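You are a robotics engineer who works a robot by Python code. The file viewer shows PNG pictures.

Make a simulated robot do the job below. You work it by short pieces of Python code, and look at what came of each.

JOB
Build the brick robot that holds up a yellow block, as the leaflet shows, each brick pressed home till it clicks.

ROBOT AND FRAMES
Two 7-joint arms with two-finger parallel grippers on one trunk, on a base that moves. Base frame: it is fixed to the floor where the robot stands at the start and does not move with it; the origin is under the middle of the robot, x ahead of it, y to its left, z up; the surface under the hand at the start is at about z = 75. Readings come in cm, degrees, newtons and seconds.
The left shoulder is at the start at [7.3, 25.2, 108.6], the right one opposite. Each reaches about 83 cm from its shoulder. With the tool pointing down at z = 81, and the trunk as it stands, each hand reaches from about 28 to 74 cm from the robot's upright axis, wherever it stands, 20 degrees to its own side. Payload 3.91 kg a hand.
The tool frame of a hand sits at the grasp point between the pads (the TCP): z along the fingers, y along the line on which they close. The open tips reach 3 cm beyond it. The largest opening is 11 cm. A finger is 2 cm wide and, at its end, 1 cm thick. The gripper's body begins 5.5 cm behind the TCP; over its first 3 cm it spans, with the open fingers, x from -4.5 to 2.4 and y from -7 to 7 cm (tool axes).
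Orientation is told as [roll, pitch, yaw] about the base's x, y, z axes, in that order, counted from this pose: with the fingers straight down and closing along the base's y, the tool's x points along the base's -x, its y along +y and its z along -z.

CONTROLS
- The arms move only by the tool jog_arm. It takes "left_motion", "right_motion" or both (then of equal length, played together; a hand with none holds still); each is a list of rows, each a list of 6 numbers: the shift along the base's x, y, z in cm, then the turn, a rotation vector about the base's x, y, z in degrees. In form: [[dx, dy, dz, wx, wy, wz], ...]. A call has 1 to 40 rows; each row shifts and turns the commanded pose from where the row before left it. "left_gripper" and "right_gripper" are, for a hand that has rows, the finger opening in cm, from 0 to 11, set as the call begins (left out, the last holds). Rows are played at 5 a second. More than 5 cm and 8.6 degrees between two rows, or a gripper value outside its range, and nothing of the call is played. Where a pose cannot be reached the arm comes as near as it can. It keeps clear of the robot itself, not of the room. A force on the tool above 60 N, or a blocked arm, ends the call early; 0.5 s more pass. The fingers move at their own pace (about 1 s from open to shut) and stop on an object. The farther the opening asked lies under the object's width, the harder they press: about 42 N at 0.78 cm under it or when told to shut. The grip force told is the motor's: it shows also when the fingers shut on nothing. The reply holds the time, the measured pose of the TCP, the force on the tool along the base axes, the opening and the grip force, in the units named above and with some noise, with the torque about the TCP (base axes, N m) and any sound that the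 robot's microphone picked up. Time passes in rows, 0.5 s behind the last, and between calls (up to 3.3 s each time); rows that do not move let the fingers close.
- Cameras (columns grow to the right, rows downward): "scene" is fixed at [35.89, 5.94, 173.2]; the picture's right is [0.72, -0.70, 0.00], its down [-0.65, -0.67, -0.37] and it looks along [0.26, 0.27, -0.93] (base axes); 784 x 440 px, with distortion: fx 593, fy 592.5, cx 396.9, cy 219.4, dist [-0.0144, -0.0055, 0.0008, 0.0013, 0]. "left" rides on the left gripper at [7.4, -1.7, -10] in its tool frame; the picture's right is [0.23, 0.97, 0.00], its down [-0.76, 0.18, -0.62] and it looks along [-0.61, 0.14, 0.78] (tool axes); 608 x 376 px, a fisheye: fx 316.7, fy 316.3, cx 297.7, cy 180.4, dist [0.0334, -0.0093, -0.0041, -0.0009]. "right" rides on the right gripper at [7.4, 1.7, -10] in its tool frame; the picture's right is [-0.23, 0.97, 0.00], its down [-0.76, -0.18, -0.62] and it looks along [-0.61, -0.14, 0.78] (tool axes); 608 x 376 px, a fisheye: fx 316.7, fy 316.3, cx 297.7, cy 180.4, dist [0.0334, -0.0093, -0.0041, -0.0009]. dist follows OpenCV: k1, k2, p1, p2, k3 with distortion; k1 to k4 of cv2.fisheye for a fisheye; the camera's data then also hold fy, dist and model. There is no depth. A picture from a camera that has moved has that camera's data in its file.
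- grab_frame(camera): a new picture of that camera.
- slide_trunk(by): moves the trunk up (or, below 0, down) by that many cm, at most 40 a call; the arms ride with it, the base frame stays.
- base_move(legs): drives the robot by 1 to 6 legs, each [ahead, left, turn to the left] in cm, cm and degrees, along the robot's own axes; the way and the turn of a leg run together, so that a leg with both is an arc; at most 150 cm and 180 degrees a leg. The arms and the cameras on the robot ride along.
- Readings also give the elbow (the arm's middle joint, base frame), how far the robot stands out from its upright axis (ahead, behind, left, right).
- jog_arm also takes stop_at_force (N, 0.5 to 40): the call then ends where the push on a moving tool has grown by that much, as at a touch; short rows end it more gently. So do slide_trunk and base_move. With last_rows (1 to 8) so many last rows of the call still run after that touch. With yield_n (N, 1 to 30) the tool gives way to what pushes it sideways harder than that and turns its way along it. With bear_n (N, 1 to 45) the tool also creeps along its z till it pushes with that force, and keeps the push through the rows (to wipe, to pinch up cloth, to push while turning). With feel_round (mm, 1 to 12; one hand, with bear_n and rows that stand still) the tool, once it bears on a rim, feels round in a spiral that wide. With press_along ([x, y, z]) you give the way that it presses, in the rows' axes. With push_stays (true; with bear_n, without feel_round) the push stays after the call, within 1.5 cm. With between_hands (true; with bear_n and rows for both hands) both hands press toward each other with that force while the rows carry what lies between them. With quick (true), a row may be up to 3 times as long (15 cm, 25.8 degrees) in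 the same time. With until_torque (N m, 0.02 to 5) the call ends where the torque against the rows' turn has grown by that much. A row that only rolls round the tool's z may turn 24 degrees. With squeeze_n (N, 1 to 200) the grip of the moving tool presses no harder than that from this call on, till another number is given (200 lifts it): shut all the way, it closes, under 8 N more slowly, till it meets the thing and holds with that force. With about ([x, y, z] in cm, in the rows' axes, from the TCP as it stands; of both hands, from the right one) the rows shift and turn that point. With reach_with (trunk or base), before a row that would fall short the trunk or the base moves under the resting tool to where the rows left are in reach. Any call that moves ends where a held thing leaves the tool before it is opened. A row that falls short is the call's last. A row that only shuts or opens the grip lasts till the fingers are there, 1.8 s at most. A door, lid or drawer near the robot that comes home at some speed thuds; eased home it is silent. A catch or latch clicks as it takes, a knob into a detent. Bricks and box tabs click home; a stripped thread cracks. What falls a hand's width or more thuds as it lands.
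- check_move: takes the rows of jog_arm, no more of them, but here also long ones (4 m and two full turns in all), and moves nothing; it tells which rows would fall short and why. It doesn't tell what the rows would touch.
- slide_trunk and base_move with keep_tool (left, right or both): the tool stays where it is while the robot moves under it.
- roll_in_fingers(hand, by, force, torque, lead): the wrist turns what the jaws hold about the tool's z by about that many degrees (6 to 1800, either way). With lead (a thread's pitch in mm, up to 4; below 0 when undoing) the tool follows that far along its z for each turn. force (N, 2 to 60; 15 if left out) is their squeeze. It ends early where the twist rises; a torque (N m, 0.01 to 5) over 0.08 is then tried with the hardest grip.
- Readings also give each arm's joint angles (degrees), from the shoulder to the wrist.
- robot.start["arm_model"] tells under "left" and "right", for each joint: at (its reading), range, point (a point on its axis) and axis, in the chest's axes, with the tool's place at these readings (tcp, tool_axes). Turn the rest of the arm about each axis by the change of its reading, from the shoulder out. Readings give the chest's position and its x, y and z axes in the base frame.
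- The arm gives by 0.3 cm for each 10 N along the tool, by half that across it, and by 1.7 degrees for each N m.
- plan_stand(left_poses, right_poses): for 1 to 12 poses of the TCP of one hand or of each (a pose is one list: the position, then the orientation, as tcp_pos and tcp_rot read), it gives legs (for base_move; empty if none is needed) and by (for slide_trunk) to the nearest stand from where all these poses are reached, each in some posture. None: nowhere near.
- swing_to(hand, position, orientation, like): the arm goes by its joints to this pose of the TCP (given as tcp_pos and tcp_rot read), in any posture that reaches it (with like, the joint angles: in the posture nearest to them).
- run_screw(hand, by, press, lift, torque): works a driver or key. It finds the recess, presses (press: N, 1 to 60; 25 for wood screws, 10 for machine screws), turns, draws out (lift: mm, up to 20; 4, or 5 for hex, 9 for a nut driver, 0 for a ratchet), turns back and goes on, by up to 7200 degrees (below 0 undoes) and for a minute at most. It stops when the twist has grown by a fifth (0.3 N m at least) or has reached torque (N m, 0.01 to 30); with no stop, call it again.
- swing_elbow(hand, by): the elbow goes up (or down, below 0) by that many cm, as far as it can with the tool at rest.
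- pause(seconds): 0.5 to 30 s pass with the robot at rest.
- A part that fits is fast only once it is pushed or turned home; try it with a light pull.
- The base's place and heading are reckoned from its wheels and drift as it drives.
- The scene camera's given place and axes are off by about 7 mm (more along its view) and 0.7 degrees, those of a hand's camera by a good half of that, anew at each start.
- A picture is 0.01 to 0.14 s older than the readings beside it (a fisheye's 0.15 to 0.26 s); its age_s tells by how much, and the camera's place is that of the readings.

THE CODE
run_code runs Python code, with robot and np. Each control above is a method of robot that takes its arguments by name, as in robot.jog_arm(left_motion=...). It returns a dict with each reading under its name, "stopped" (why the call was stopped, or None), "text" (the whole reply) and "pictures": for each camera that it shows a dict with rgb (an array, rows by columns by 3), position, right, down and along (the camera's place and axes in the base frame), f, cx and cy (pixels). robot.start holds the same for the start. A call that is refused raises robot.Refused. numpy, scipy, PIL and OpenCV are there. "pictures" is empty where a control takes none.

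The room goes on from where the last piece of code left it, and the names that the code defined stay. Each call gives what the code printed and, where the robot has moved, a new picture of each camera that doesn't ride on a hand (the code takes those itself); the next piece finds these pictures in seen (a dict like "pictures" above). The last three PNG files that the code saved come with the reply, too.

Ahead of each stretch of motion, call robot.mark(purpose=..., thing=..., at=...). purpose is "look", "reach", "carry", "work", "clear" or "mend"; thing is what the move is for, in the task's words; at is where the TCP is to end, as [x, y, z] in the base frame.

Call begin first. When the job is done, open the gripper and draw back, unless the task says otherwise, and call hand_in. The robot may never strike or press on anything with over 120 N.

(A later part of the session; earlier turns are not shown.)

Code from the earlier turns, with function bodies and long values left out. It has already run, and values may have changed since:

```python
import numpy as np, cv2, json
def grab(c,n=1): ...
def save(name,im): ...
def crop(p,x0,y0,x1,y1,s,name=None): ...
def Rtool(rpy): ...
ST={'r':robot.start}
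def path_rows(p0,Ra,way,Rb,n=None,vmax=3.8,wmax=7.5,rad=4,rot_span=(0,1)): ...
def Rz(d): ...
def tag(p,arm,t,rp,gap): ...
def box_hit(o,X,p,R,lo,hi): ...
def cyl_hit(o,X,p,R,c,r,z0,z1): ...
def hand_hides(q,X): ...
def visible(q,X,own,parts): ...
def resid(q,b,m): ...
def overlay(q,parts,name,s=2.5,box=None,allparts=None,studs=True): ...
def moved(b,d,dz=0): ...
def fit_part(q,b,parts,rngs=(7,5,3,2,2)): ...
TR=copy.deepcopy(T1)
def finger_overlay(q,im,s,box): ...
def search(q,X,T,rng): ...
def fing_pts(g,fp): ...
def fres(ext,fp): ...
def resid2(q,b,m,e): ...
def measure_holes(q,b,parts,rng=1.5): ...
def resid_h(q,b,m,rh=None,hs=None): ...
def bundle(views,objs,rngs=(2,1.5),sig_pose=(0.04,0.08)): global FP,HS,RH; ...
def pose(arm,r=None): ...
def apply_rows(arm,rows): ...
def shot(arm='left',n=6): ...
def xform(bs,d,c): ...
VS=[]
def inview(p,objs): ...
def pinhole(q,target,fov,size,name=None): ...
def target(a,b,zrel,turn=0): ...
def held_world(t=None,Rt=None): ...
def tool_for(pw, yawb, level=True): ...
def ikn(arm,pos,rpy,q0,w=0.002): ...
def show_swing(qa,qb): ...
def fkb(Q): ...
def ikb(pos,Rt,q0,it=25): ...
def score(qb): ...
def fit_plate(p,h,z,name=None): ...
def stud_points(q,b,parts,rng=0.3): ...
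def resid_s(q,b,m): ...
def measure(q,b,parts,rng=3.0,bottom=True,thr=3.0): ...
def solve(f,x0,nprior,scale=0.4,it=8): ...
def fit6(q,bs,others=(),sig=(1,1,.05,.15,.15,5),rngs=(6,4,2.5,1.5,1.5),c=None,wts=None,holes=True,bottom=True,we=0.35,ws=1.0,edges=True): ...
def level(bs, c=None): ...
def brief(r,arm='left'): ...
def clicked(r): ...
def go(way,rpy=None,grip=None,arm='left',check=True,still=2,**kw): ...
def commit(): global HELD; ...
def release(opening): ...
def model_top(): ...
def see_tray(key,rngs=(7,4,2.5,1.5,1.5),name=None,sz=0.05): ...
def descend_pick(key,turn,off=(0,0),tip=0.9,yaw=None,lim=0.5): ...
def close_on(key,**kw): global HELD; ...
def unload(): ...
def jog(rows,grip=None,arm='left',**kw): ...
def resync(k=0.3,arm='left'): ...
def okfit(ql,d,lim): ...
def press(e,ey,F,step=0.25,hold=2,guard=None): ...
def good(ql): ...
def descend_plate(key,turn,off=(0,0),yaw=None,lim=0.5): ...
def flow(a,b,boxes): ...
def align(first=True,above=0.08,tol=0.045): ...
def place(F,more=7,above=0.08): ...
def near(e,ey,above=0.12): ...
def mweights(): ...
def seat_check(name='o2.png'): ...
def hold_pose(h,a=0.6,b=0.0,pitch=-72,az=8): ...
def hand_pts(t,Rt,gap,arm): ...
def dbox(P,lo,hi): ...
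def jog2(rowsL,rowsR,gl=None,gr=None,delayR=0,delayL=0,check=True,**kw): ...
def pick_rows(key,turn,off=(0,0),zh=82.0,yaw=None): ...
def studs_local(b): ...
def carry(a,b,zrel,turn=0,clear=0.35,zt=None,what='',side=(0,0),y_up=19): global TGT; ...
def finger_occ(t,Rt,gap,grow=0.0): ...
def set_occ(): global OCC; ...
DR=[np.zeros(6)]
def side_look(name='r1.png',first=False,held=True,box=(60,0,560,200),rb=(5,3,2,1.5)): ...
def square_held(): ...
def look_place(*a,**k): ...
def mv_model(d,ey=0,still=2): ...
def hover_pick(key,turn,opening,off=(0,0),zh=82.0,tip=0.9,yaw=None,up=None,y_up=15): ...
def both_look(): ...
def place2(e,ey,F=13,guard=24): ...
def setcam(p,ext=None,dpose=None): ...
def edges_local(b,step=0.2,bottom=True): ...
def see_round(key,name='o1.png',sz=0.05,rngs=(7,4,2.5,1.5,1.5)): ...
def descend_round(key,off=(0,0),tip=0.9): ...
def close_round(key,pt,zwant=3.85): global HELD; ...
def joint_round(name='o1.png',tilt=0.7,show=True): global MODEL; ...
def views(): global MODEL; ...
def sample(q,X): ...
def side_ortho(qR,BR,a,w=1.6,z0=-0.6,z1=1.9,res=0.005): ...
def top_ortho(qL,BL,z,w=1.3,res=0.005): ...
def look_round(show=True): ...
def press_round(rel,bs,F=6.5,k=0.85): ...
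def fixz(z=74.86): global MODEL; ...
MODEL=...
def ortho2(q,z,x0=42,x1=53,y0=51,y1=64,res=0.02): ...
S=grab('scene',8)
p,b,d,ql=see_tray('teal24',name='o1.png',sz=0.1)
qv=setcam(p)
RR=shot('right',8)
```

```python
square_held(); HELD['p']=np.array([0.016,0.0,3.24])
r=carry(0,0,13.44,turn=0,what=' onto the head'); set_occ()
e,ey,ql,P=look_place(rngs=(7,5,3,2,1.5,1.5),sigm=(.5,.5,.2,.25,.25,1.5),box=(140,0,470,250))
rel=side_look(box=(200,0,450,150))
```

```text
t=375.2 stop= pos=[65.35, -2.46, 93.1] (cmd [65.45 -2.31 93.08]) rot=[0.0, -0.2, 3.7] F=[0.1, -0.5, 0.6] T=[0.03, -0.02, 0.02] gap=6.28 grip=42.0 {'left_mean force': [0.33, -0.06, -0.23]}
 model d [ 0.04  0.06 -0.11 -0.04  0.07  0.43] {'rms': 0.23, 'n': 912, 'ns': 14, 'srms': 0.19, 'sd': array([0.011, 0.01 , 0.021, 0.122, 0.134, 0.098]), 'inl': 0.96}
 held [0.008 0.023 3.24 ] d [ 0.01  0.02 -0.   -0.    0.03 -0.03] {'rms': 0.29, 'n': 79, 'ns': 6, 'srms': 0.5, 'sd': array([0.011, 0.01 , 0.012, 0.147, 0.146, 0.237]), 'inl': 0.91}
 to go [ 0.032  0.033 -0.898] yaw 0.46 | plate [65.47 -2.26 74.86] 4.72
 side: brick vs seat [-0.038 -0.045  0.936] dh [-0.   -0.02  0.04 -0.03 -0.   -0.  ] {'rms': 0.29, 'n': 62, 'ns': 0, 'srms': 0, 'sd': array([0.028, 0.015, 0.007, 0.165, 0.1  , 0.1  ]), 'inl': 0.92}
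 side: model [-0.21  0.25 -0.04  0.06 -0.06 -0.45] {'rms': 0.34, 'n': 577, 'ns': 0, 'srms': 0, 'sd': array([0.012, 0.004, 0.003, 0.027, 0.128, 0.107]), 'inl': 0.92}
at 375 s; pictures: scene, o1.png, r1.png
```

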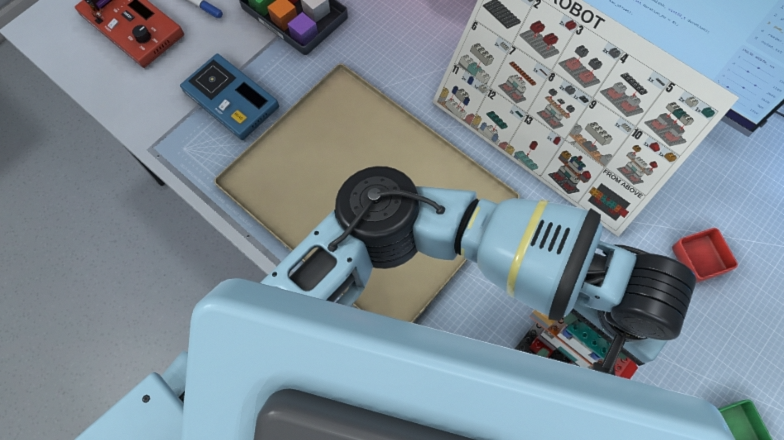

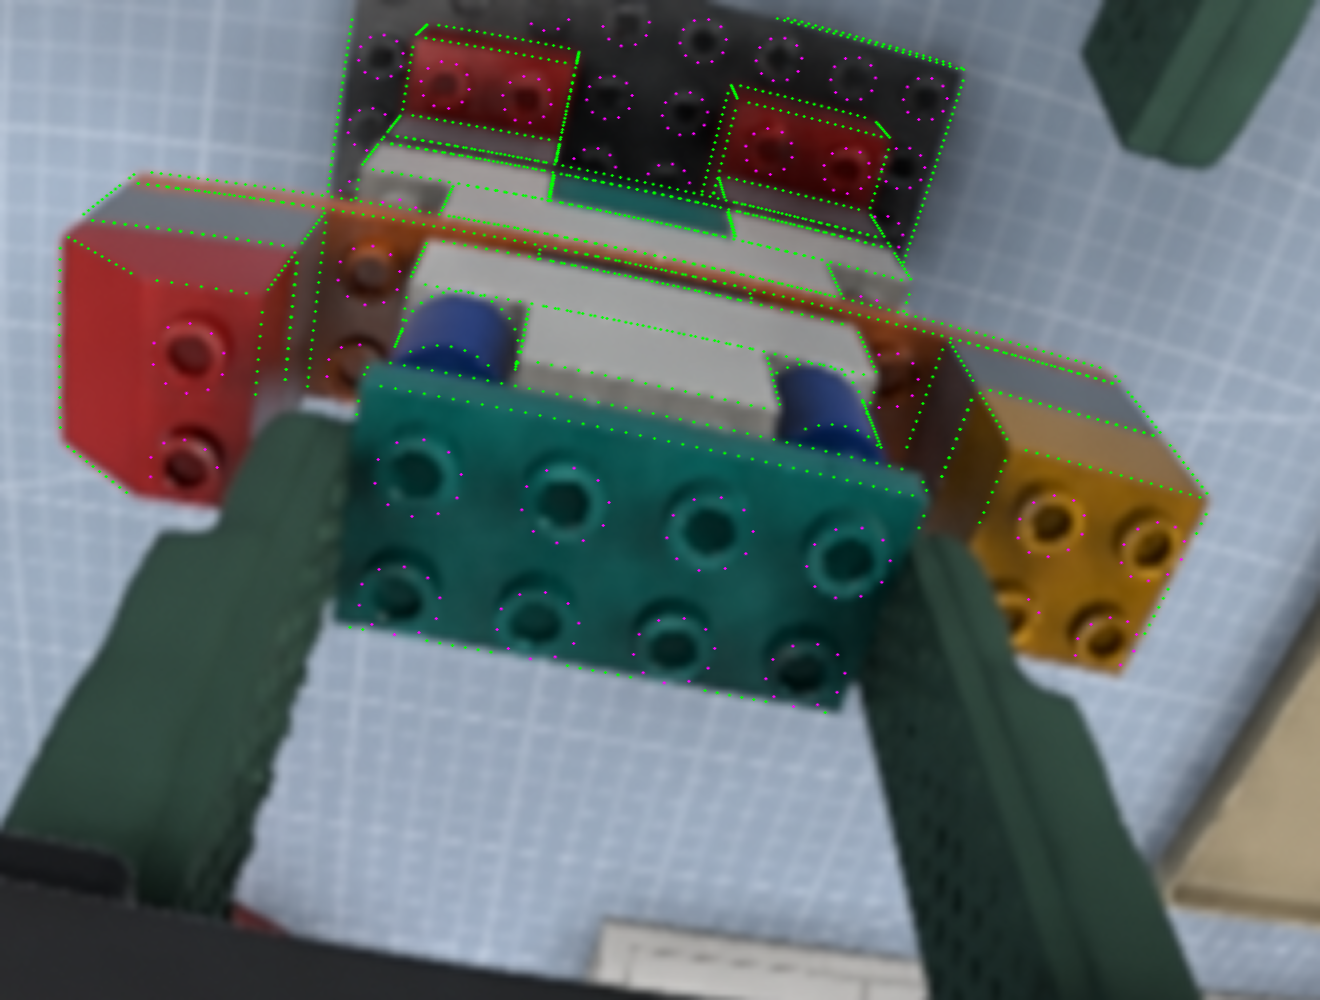

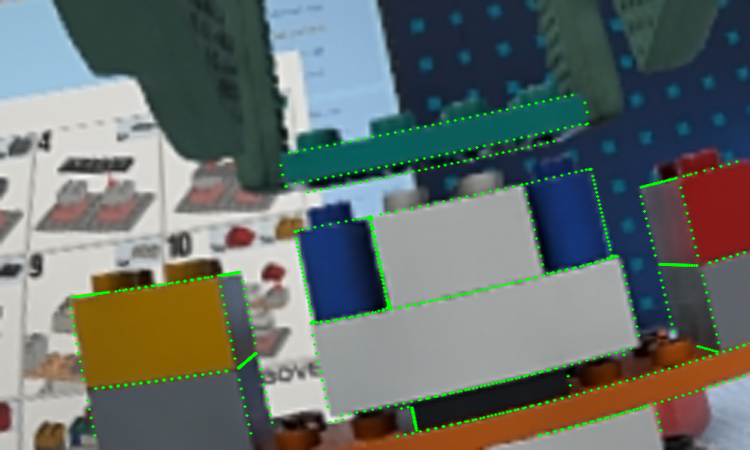

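```python
def both_look():
    e,ey,ql,P=look_place(rngs=(4,2.5,1.5,1.5),box=(140,0,470,250)); B=MODEL[0]; rl=-(B['R'].T@e)
    v=B['R'].T@(setcam(P)['position']-held_world()['p']); v/=v[2]
    rel=side_look(box=(200,0,450,150))
    if rel is None or abs(rel[2]-rl[2])>0.25: return e,ey
    rl=rl+v*(rel[2]-rl[2])
    rel=np.array([rl[0],(rl[1]+rel[1])/2,rel[2]]); print(' combined',rel.round(3),'left alone b',round(rl[1],3))
    return -(B['R']@rel),ey
e=-(MODEL[0]['R']@np.array([-0.055,-0.04,0.93]))
near(e,0.4,0.08); e,ey=both_look()
```

```text
t=376.2 stop= pos=[65.56, -2.24, 92.64] (cmd [65.5  -2.27 92.67]) rot=[0.0, -0.2, 4.2] F=[0.2, 0.1, 0.1] T=[0.0, -0.03, 0.02] gap=6.28 grip=41.4 {'left_mean force': [0.47, -0.19, -0.07]}
 model d [-0.03 -0.03  0.03 -0.03  0.1  -0.1 ] {'rms': 0.24, 'n': 903, 'ns': 14, 'srms': 0.21, 'sd': array([0.011, 0.01 , 0.02 , 0.12 , 0.129, 0.097]), 'inl': 0.96}
 held [0.009 0.023 3.24 ] d [-0.    0.   -0.   -0.    0.03 -0.01] {'rms': 0.29, 'n': 79, 'ns': 6, 'srms': 0.52, 'sd': array([0.011, 0.01 , 0.012, 0.147, 0.147, 0.235]), 'inl': 0.92}
 to go [-0.049 -0.044 -0.458] yaw -0.06 | plate [65.44 -2.29 74.89] 4.62
 side: brick vs seat [0.047 0.013 0.493] dh [-0.   -0.03  0.03 -0.05 -0.   -0.  ] {'rms': 0.36, 'n': 60, 'ns': 0, 'srms': 0, 'sd': array([0.028, 0.014, 0.007, 0.167, 0.1  , 0.1  ]), 'inl': 0.92}
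 side: model [-0.19  0.31 -0.06  0.08  0.14 -0.47] {'rms': 0.34, 'n': 582, 'ns': 0, 'srms': 0, 'sd': array([0.012, 0.005, 0.003, 0.026, 0.134, 0.108]), 'inl': 0.93}
 combined [0.033 0.024 0.493] left alone b 0.036
at 376 s; pictures: scene, o1.png, r1.png
```

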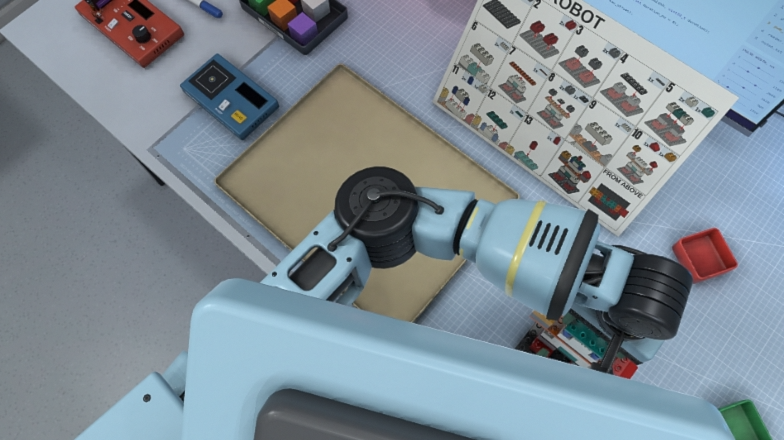

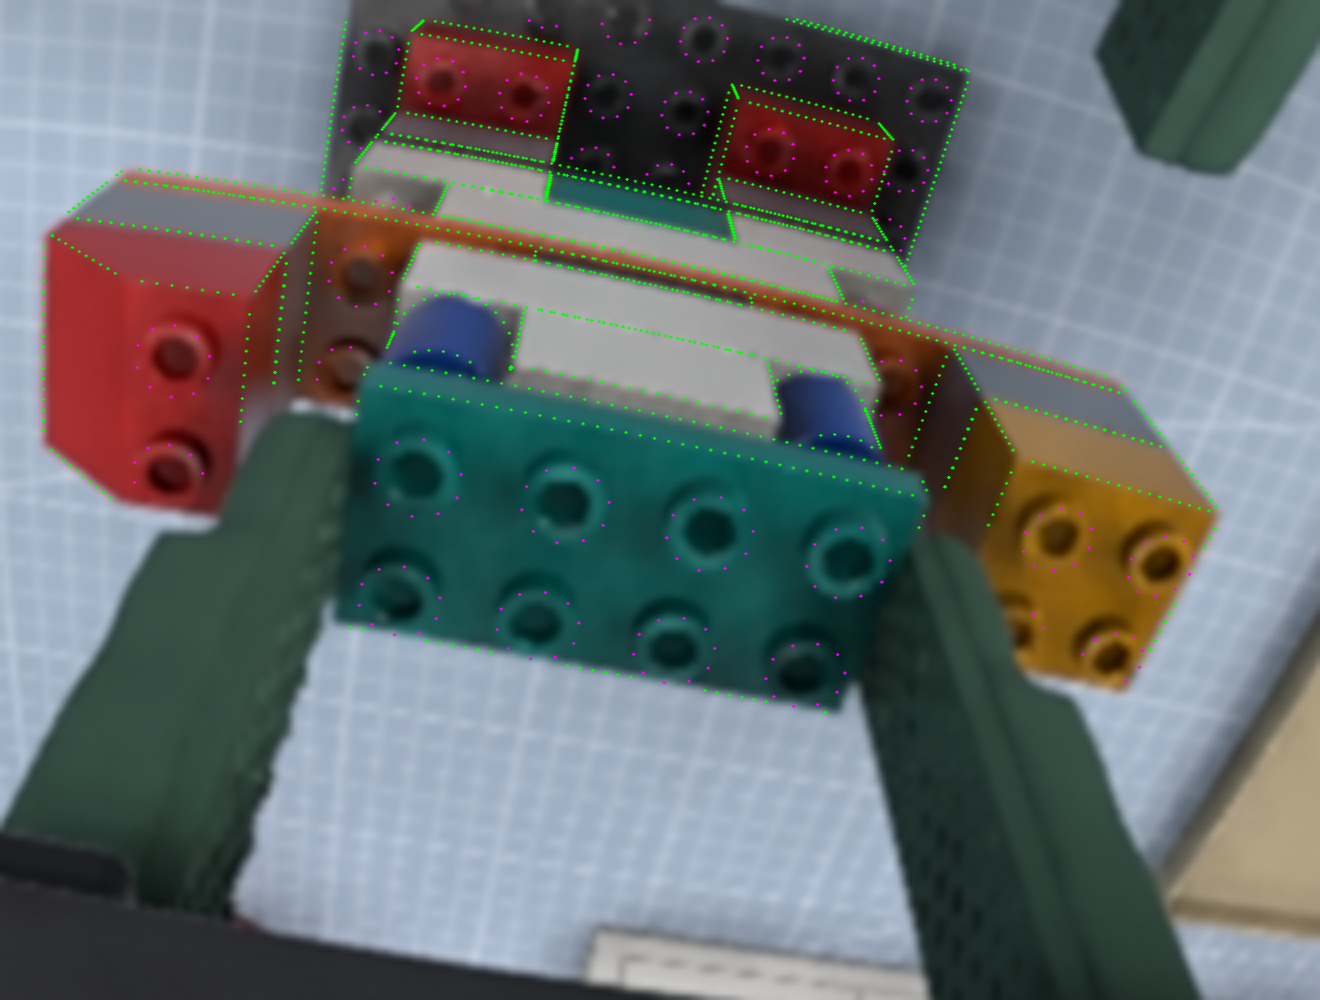

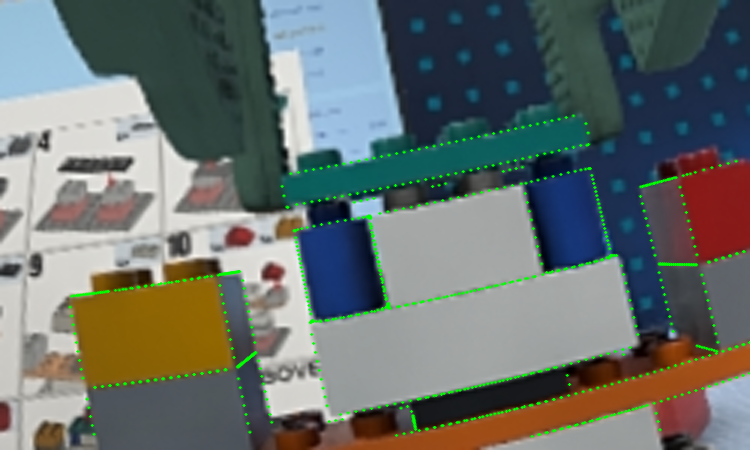

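```python
robot.mark(purpose='work',thing='press the teal 2x4 plate home',at=[65.5,-2.3,92.2])
Rm=MODEL[0]['R']; rows=[[*(Rm@d),0,0,0] for d in [[0,0,-0.14],[-0.015,-0.01,-0.05],[-0.012,-0.008,-0.06]]+[[0,0,-0.2]]*6]+[[0]*6]*2
r=jog(rows,stop_at_force=30); print(clicked(r)); seat_check()
RR=shot('right',8); save('r2.png',crop(RR,200,0,450,130,5)[::-1,::-1])
```

```text
t=378.6 stop= pos=[65.48, -2.24, 92.1] (cmd [65.48 -2.29 91.22]) rot=[-0.1, -0.4, 4.2] F=[1.0, -1.0, 20.8] T=[0.08, 0.16, -0.01] gap=6.28 grip=41.3 {'left_mean force': [0.53, -0.78, 20.03], 'heard': 'click'}
True
 seat [-0.001  0.019 -0.042] if home [-0.026  0.013  0.   ] if on studs [-0.293 -0.046  0.45 ] slip [ 0.   -0.   -0.   -0.02  0.1  -0.02] | model [ 0.05  0.05 -0.07  0.05 -0.11 -0.41] 872 15 0.97
at 379 s; pictures: scene, o2.png, r2.png
```

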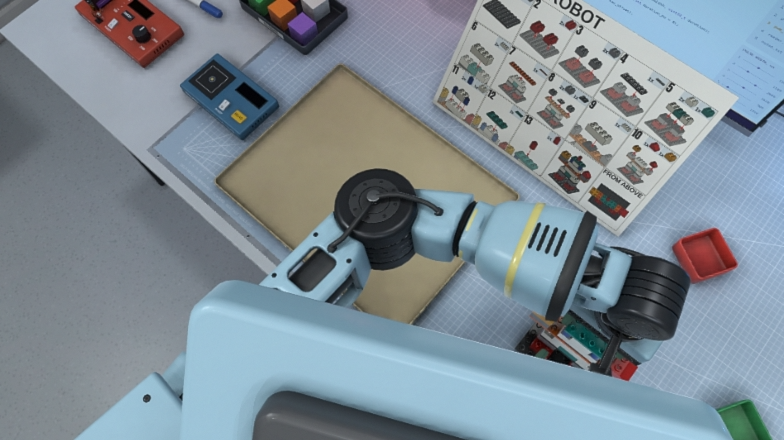

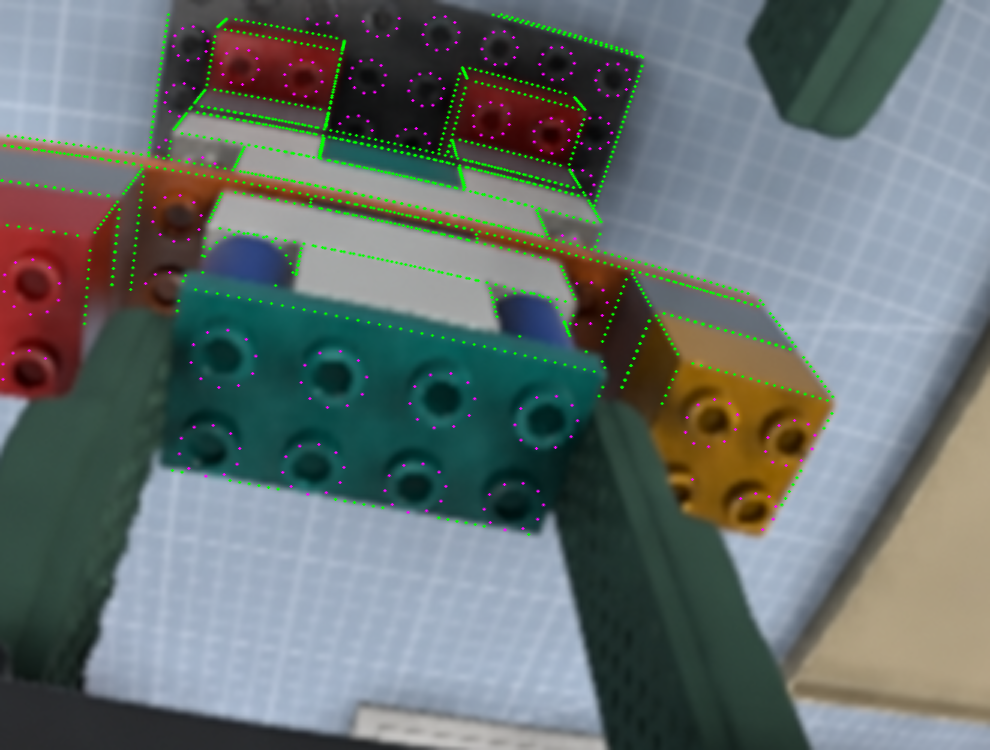

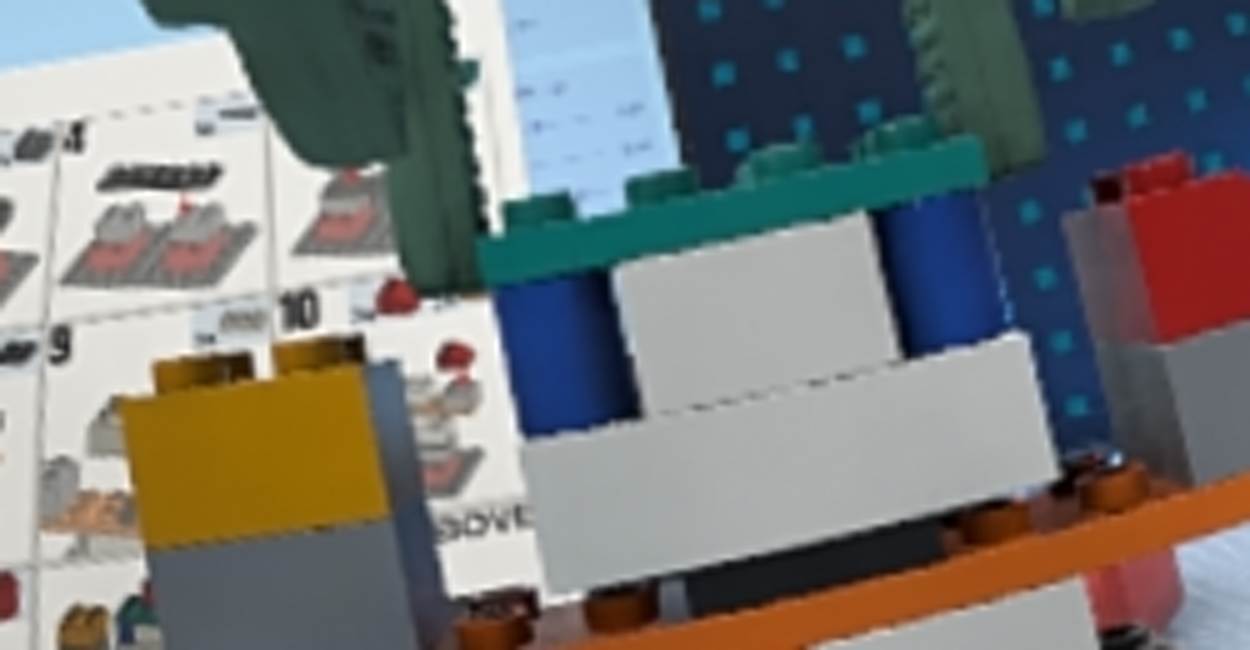

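```python
unload(); r=release(7.3)
hover_pick('redr',-90,2.8)
b,pt=descend_round('redr',tip=0.95)
```

```text
t=379.4 stop= pos=[65.47, -2.21, 92.11] (cmd [65.48 -2.29 92.29]) rot=[0.1, -0.2, 4.3] F=[-0.1, 0.3, -1.2] T=[-0.02, 0.0, 0.0] gap=6.28 grip=42.7 
t=380.0 stop= pos=[65.54, -2.26, 92.2] (cmd [65.48 -2.29 92.29]) rot=[0.2, -0.2, 4.2] F=[-0.9, -0.2, 0.6] T=[0.0, 0.01, 0.02] gap=7.26 grip=0.0 {'left_mean force': [0.27, -0.14, -0.13]}
t=381.3 stop= pos=[65.36, 1.06, 95.88] (cmd [65.36  0.94 95.79]) rot=[0.1, -0.2, 4.2] F=[-0.4, 0.0, 0.8] T=[-0.05, -0.02, -0.01] gap=7.26 grip=0.0 
t=386.0 stop= pos=[59.01, 37.43, 81.96] (cmd [59.09 37.48 82.  ]) rot=[0.2, -0.1, -86.1] F=[-0.1, -0.2, 0.2] T=[0.04, -0.01, -0.02] gap=2.78 grip=0.0 {'left_mean force': [-0.21, -0.11, 0.15]}
 see redr [59.25 37.33 75.15] in tool [-0.11  0.2   6.81] d [ 0.15 -0.15 -0.02 -0.   -0.    0.  ] {'rms': 0.54, 'n': 64, 'ns': 1, 'srms': 0.51, 'sd': array([0.016, 0.038, 0.049, 0.05 , 0.05 , 0.05 ]), 'inl': 0.68}
t=387.9 stop= pos=[59.22, 37.33, 79.19] (cmd [59.25 37.33 79.12]) rot=[0.3, -0.1, -86.0] F=[-0.5, 1.0, -0.6] T=[0.0, 0.01, 0.03] gap=2.78 grip=0.0 
 see redr [59.16 37.29 75.15] in tool [-0.03 -0.08  4.04] d [-0.08 -0.04 -0.   -0.    0.   -0.  ] {'rms': 0.46, 'n': 65, 'ns': 1, 'srms': 0.58, 'sd': array([0.018, 0.048, 0.071, 0.05 , 0.05 , 0.05 ]), 'inl': 0.81}
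at 388 s; pictures: scene, o1.png
```

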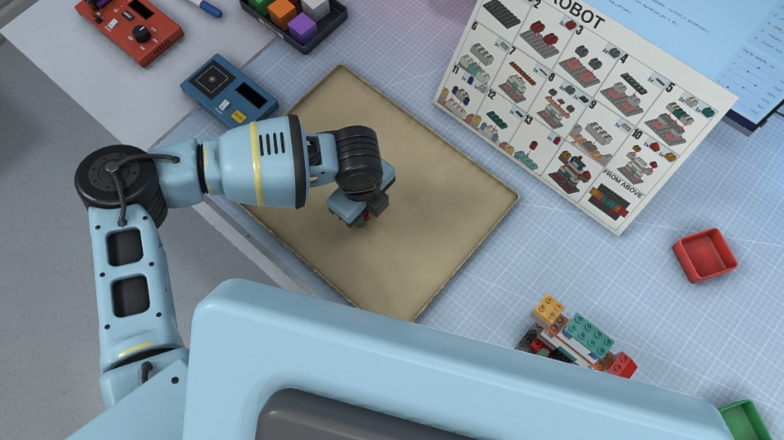

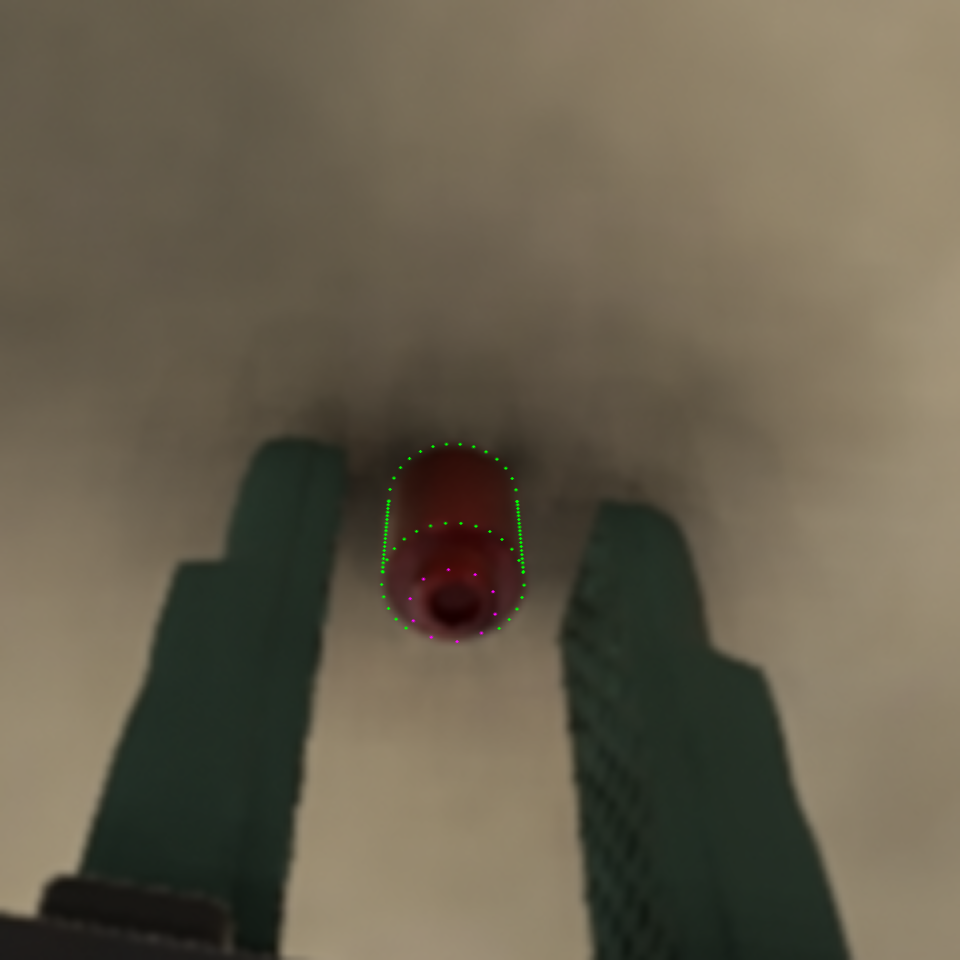

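```python
close_round('redr',pt,zwant=4.0); square_held()
HELD['p']=np.array([HELD['p'][0]+0.11,-0.038,HELD['p'][2]-0.12]); print(HELD['p'])
r=carry(0.8,0.8,14.08,turn=0,what=' onto the head as the antenna')
rel,bs=look_round()
RR=shot('right',8); save('r2.png',crop(RR,220,10,420,140,6)[::-1,::-1])
PL=shot('left',8); save('o2.png',crop(PL,200,20,420,240,4))
```

```text
t=388.4 stop= pos=[59.22, 37.33, 79.18] (cmd [59.18 37.32 79.08]) rot=[0.3, -0.1, -86.0] F=[-0.1, 0.3, 2.7] T=[-0.02, 0.0, -0.02] gap=1.42 grip=42.2 
 held [-0.05  -0.005  4.028] d [ 0.02 -0.02  0.01  0.01  0.    0.  ] {'rms': 0.35, 'n': 13, 'ns': 0, 'srms': 0, 'sd': array([0.045, 0.046, 0.059, 0.297, 0.1  , 0.05 ]), 'inl': 0.85}
[ 0.05985578 -0.038       3.90752456]
t=392.3 stop= pos=[66.36, -1.46, 94.15] (cmd [66.22 -1.49 94.3 ]) rot=[0.3, 0.0, -85.4] F=[0.1, -0.4, -0.5] T=[0.02, 0.04, 0.0] gap=1.42 grip=41.7 {'left_mean force': [-0.02, 0.22, -0.47]}
 model [-0.19 -0.2   0.08 -0.04  0.02 -0.32] 295 12 0.97 648 0.91
 rel by the left camera [0.201 0.181 0.704] | side rims [ 1.03  -0.575] -> b 0.228
at 392 s; pictures: scene, o1.png, r2.png, o2.png
```

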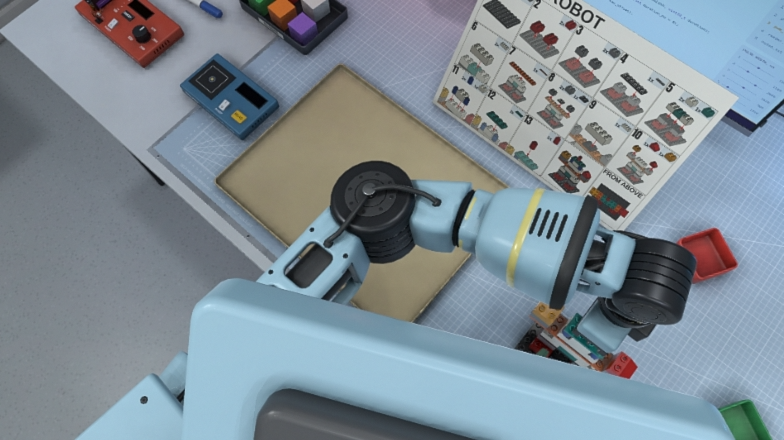

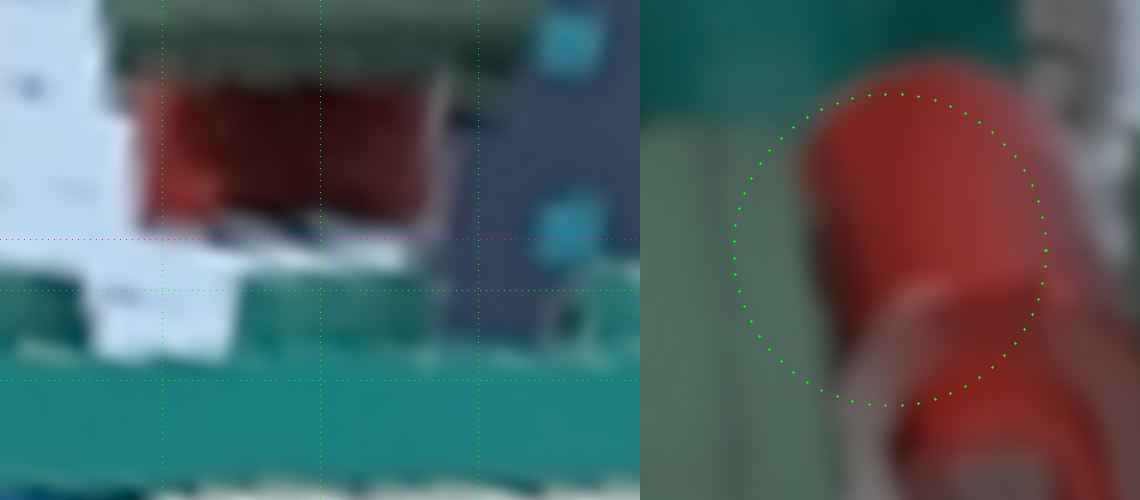

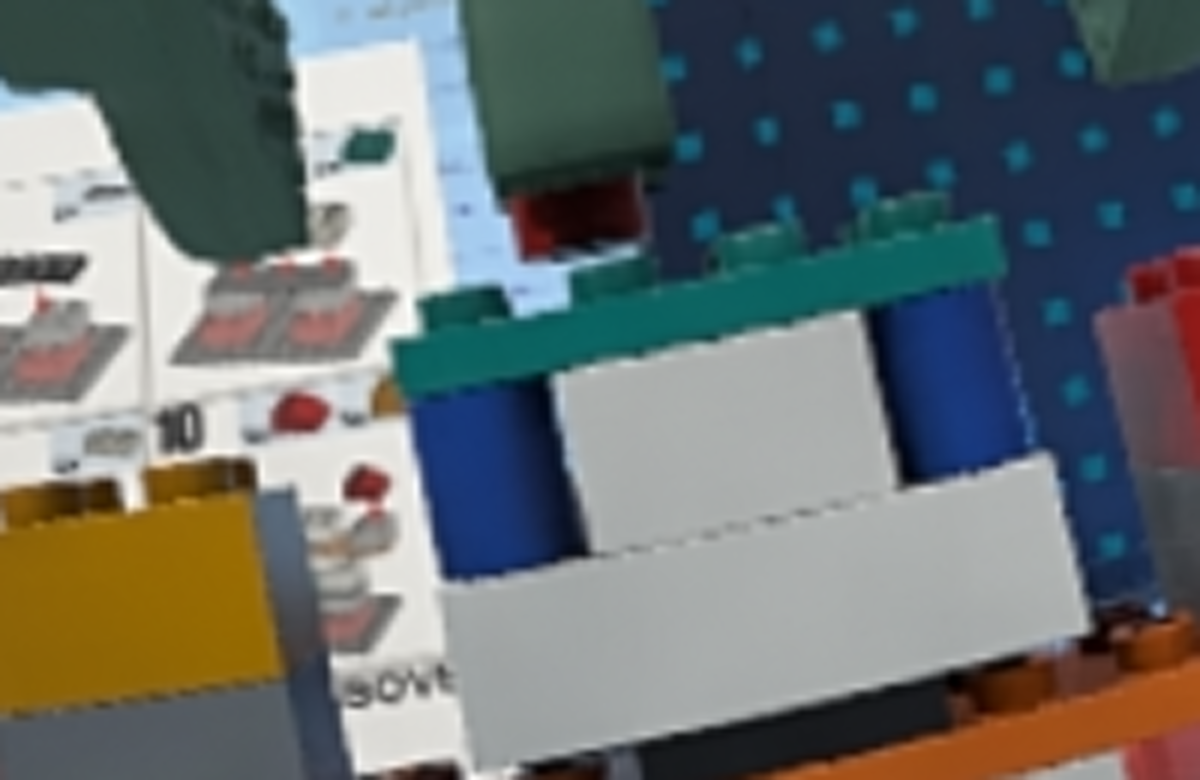

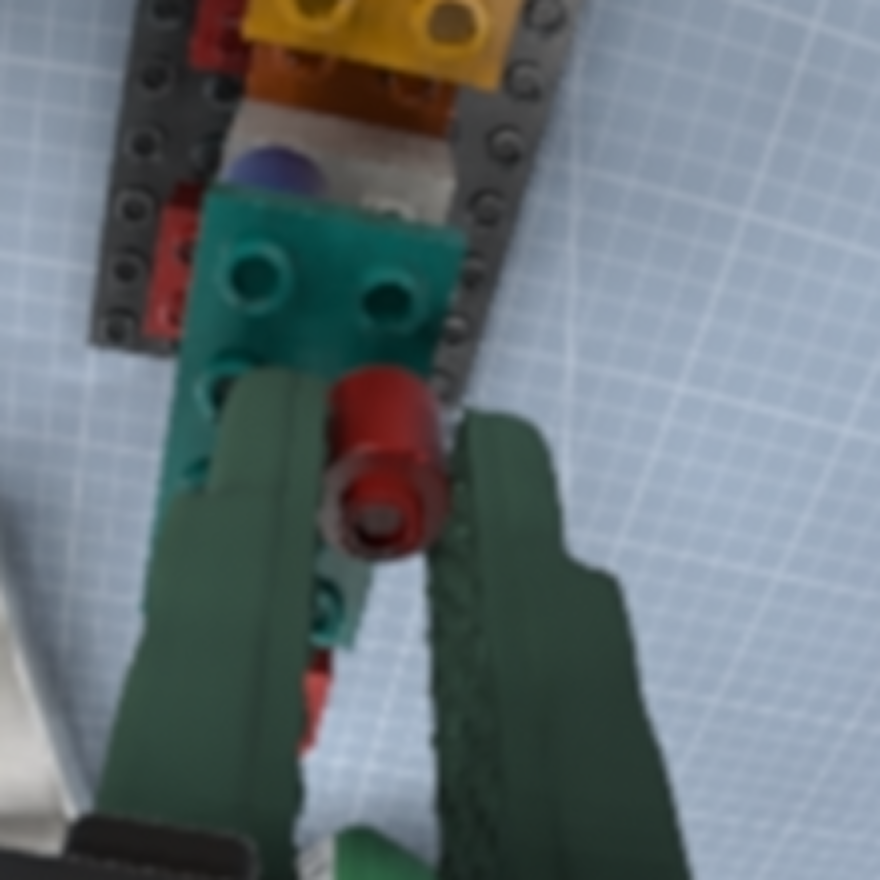

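```python
HELD['p']=HELD['p']+[0.015,0,-0.035]
hb=held_world(); pw,Rw=target(*TGT); e=pw-hb['p']+MODEL[0]['R']@[0.02,0.01,0]; print(e)
near(e,0,0.07); rel,bs=look_round()
```

```text
[-0.16658475 -0.1995548  -0.73854594]
t=393.2 stop= pos=[66.06, -1.63, 94.14] (cmd [66.05 -1.69 94.07]) rot=[0.3, 0.0, -85.4] F=[0.3, 0.3, 0.8] T=[0.01, 0.0, -0.02] gap=1.42 grip=41.9 {'left_mean force': [0.06, -0.15, 0.01]}
 model [ 0.04  0.03 -0.05  0.01 -0.02 -0.05] 299 11 0.97 645 0.91
 rel by the left camera [-0.019 -0.02   0.56 ] | side rims [ 0.835 -0.775] -> b 0.03
at 393 s; pictures: scene, o1.png
```

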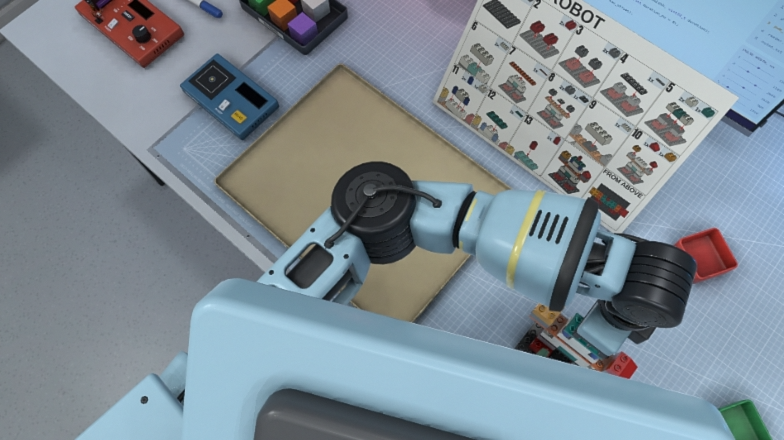

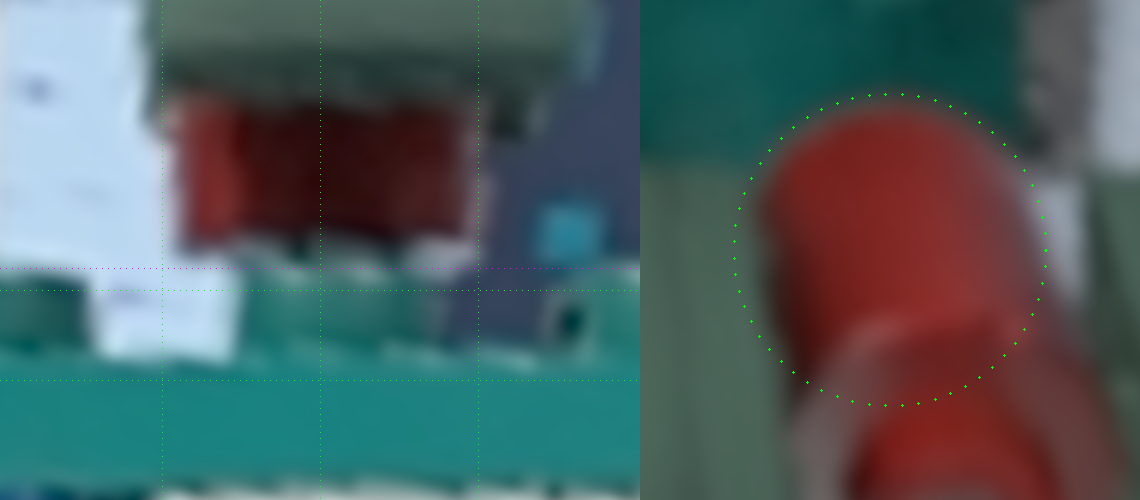

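```python
robot.mark(purpose='work',thing='press the red round brick home',at=[66.05,-1.68,93.5])
Rm=MODEL[0]['R']; rows=[[*(Rm@d),0,0,0] for d in ([0,0,-0.14],[0,0,-0.12],[0.008,0.006,-0.06],[0,0,-0.12],[0,0,-0.17],[0,0,-0.17],[0,0,-0.15])]+[[0]*6]*2
r=jog(rows,stop_at_force=11); print(clicked(r))
M0=[dict(b) for b in MODEL]; D0=DR[0].copy(); rel,bs=look_round()
if clicked(r): MODEL=M0; DR[0]=D0
RR=shot('right',8); save('r2.png',crop(RR,220,10,420,140,6)[::-1,::-1])
```

```text
t=395.2 stop= pos=[66.09, -1.62, 93.4] (cmd [66.06 -1.68 93.14]) rot=[0.4, 0.0, -85.4] F=[1.3, 0.2, 4.4] T=[0.01, -0.02, -0.01] gap=1.42 grip=41.9 {'left_mean force': [0.6, 0.11, 5.48], 'heard': 'click'}
True
 model [-0.01  0.01 -0.22  0.02  0.   -0.11] 315 10 0.96 644 0.91
 rel by the left camera [-0.006 -0.022 -0.15 ] | side rims [ 0.845 -0.715] -> b 0.065
at 395 s; pictures: scene, o1.png, r2.png
```

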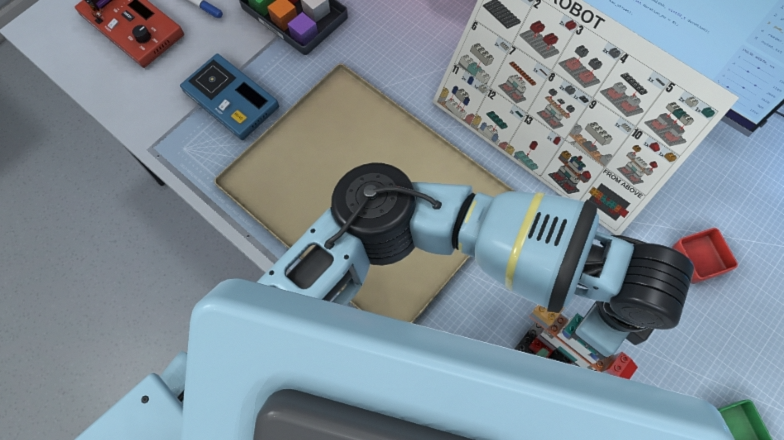

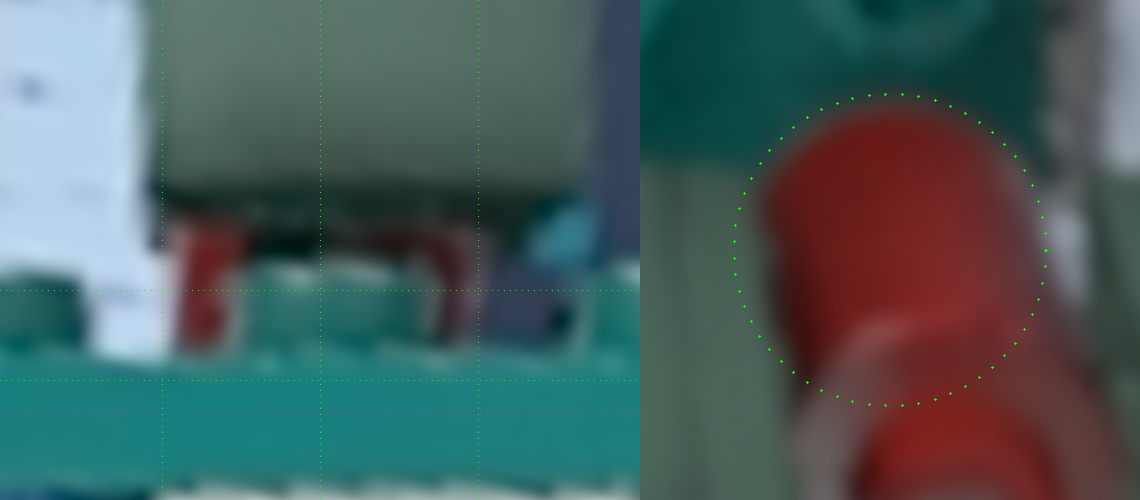

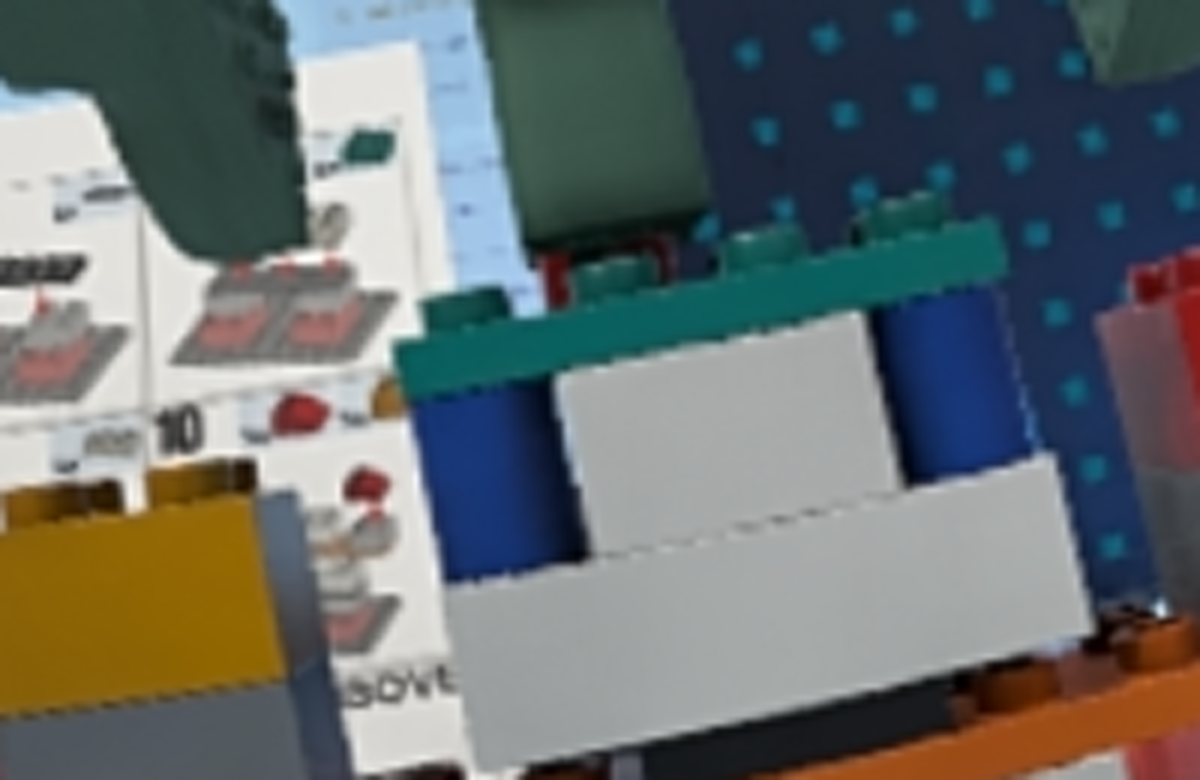

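```python
pR,RR_=pose('right'); pL,RL_=pose('left')
rowsR=np.vstack([path_rows(pR,RR_,[[48,-9,97]],Rtool([0,-52,16]),vmax=1.5,wmax=4),np.zeros((2,6))])
rowsL=np.vstack([path_rows(pL+[0,0,0.25],RL_,[pL+[0,0,6.5],[60,20,101]],RL_,vmax=3.0,rad=2.5),np.zeros((2,6))])
n=max(len(rowsL),len(rowsR)); pad=lambda a: np.vstack([a,np.zeros((n-len(a),6))])
t=robot.check_move(left_motion=pad(rowsL).tolist(),right_motion=pad(rowsR).tolist())['text']; print(len(rowsL),len(rowsR),t)
print((pL+np.cumsum(rowsL[:,:3],0)).round(1)[:6])
if 'every row is in reach' in t:
    unload(); r=release(4.0)
    assert r['left_grip_force']<3 and r['left_finger_gap']>3.7
    robot.mark(purpose='clear',thing='the finished brick robot',at=[60,20,101])
    r=jog2(rowsL,rowsR)
    RR=grab('right',8); save('r2.png',crop(RR,120,0,520,260,4)[::-1,::-1])
    PL=grab('left',8); save('o2.png',crop(PL,0,0,608,376,2))
    S=grab('scene',8); save('o1.png',crop(S,480,260,680,420,6))
```

```text
14 13 right hand would fall short: row 6, 7, 8, 9, 10 (row 6: joint 4 at its end (1 is at the shoulder); short by 0.5 cm and 1.0 degrees; the last pose is in reach with the trunk moved by 15.0 cm; with reach_with the robot looks for a place from which the rows are in reach)
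[[66.1 -1.7 93.7]
 [66.1 -1.7 95.4]
 [66.  -1.4 98.2]
 [65.3  0.9 99.6]
 [64.5  3.7 99.7]
 [63.8  6.6 99.9]]
at 395 s; pictures: scene
```

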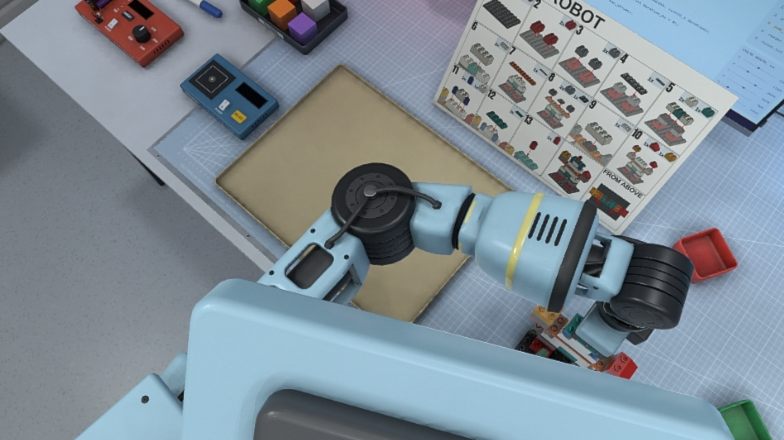

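```python
cands=[([53,-14,98],[0,-50,30]),([52,-12,97],[0,-48,25]),([54,-16,98],[0,-50,35]),([51,-9,96],[0,-45,15]),([52,-8,96],[0,-52,12])]
for P_,rp in cands:
    rows=path_rows(pR,RR_,[P_],Rtool(rp),vmax=1.6,wmax=4.5)
    print(P_,rp,len(rows),robot.check_move(right_motion=rows.tolist())['text'][:160])
```

```text
[53, -14, 98] [0, -50, 30] 11 right hand would fall short: row 6, 7, 8, 9, 10 (row 6: joint 4 at its end (1 is at the shoulder); short by 1.6 cm and 4.0 degrees; the last pose is in reach wi
[52, -12, 97] [0, -48, 25] 10 right hand would fall short: row 6, 7, 8, 9 (row 6: joint 4 at its end (1 is at the shoulder); short by 1.5 cm and 4.0 degrees; the last pose is in reach with t
[54, -16, 98] [0, -50, 35] 12 right hand would fall short: row 6, 7, 8, 9, 10, 11 (row 6: joint 4 at its end (1 is at the shoulder); short by 1.5 cm and 3.0 degrees; the last pose is in reac
[51, -9, 96] [0, -45, 15] 9 right hand would fall short: row 7, 8 (row 7: joint 4 at its end (1 is at the shoulder); short by 1.3 cm and 4.0 degrees; the last pose is in reach with the tru
[52, -8, 96] [0, -52, 12] 8 right hand would fall short: row 7 (row 7: joint 4 at its end (1 is at the shoulder); short by 0.9 cm and 2.0 degrees; the last pose is in reach with the trunk
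at 395 s; pictures: scene
```

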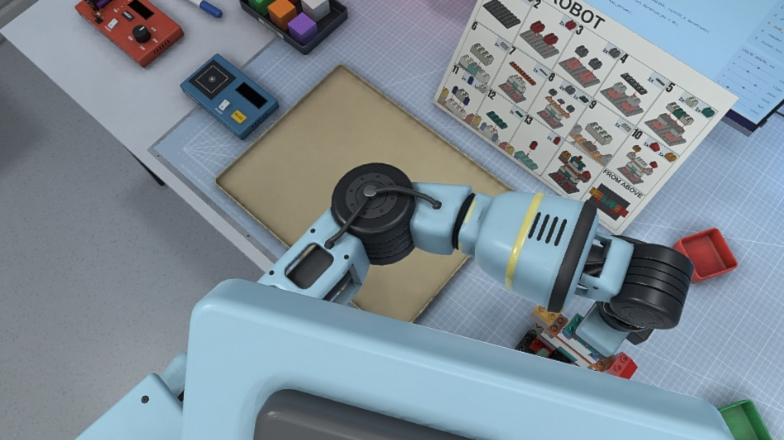

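```python
print(ST['r']['right_joint angles'],ST['r']['right_elbow'])
cands=[([49,-4,92],[0,-25,4]),([48,-5,91],[0,-15,4]),([47,-8,92],[0,-10,4]),([50,-3,93],[0,-35,0]),([50,-6,94],[0,-20,0]),([46,-10,93],[0,0,0])]
for P_,rp in cands:
    rows=path_rows(pR,RR_,[P_],Rtool(rp),vmax=1.6,wmax=6.5)
    print(P_,rp,len(rows),robot.check_move(right_motion=rows.tolist())['text'][:160])
```

```text
[141.9, -4.6, -126.1, 130.6, -148.3, 102.0, -37.3] [50.59, -23.27, 119.28]
[49, -4, 92] [0, -25, 4] 10 every row is in reach
[48, -5, 91] [0, -15, 4] 12 every row is in reach
[47, -8, 92] [0, -10, 4] 12 every row is in reach
[50, -3, 93] [0, -35, 0] 9 every row is in reach
[50, -6, 94] [0, -20, 0] 11 every row is in reach
[46, -10, 93] [0, 0, 0] 14 every row is in reach
at 395 s; pictures: scene
```

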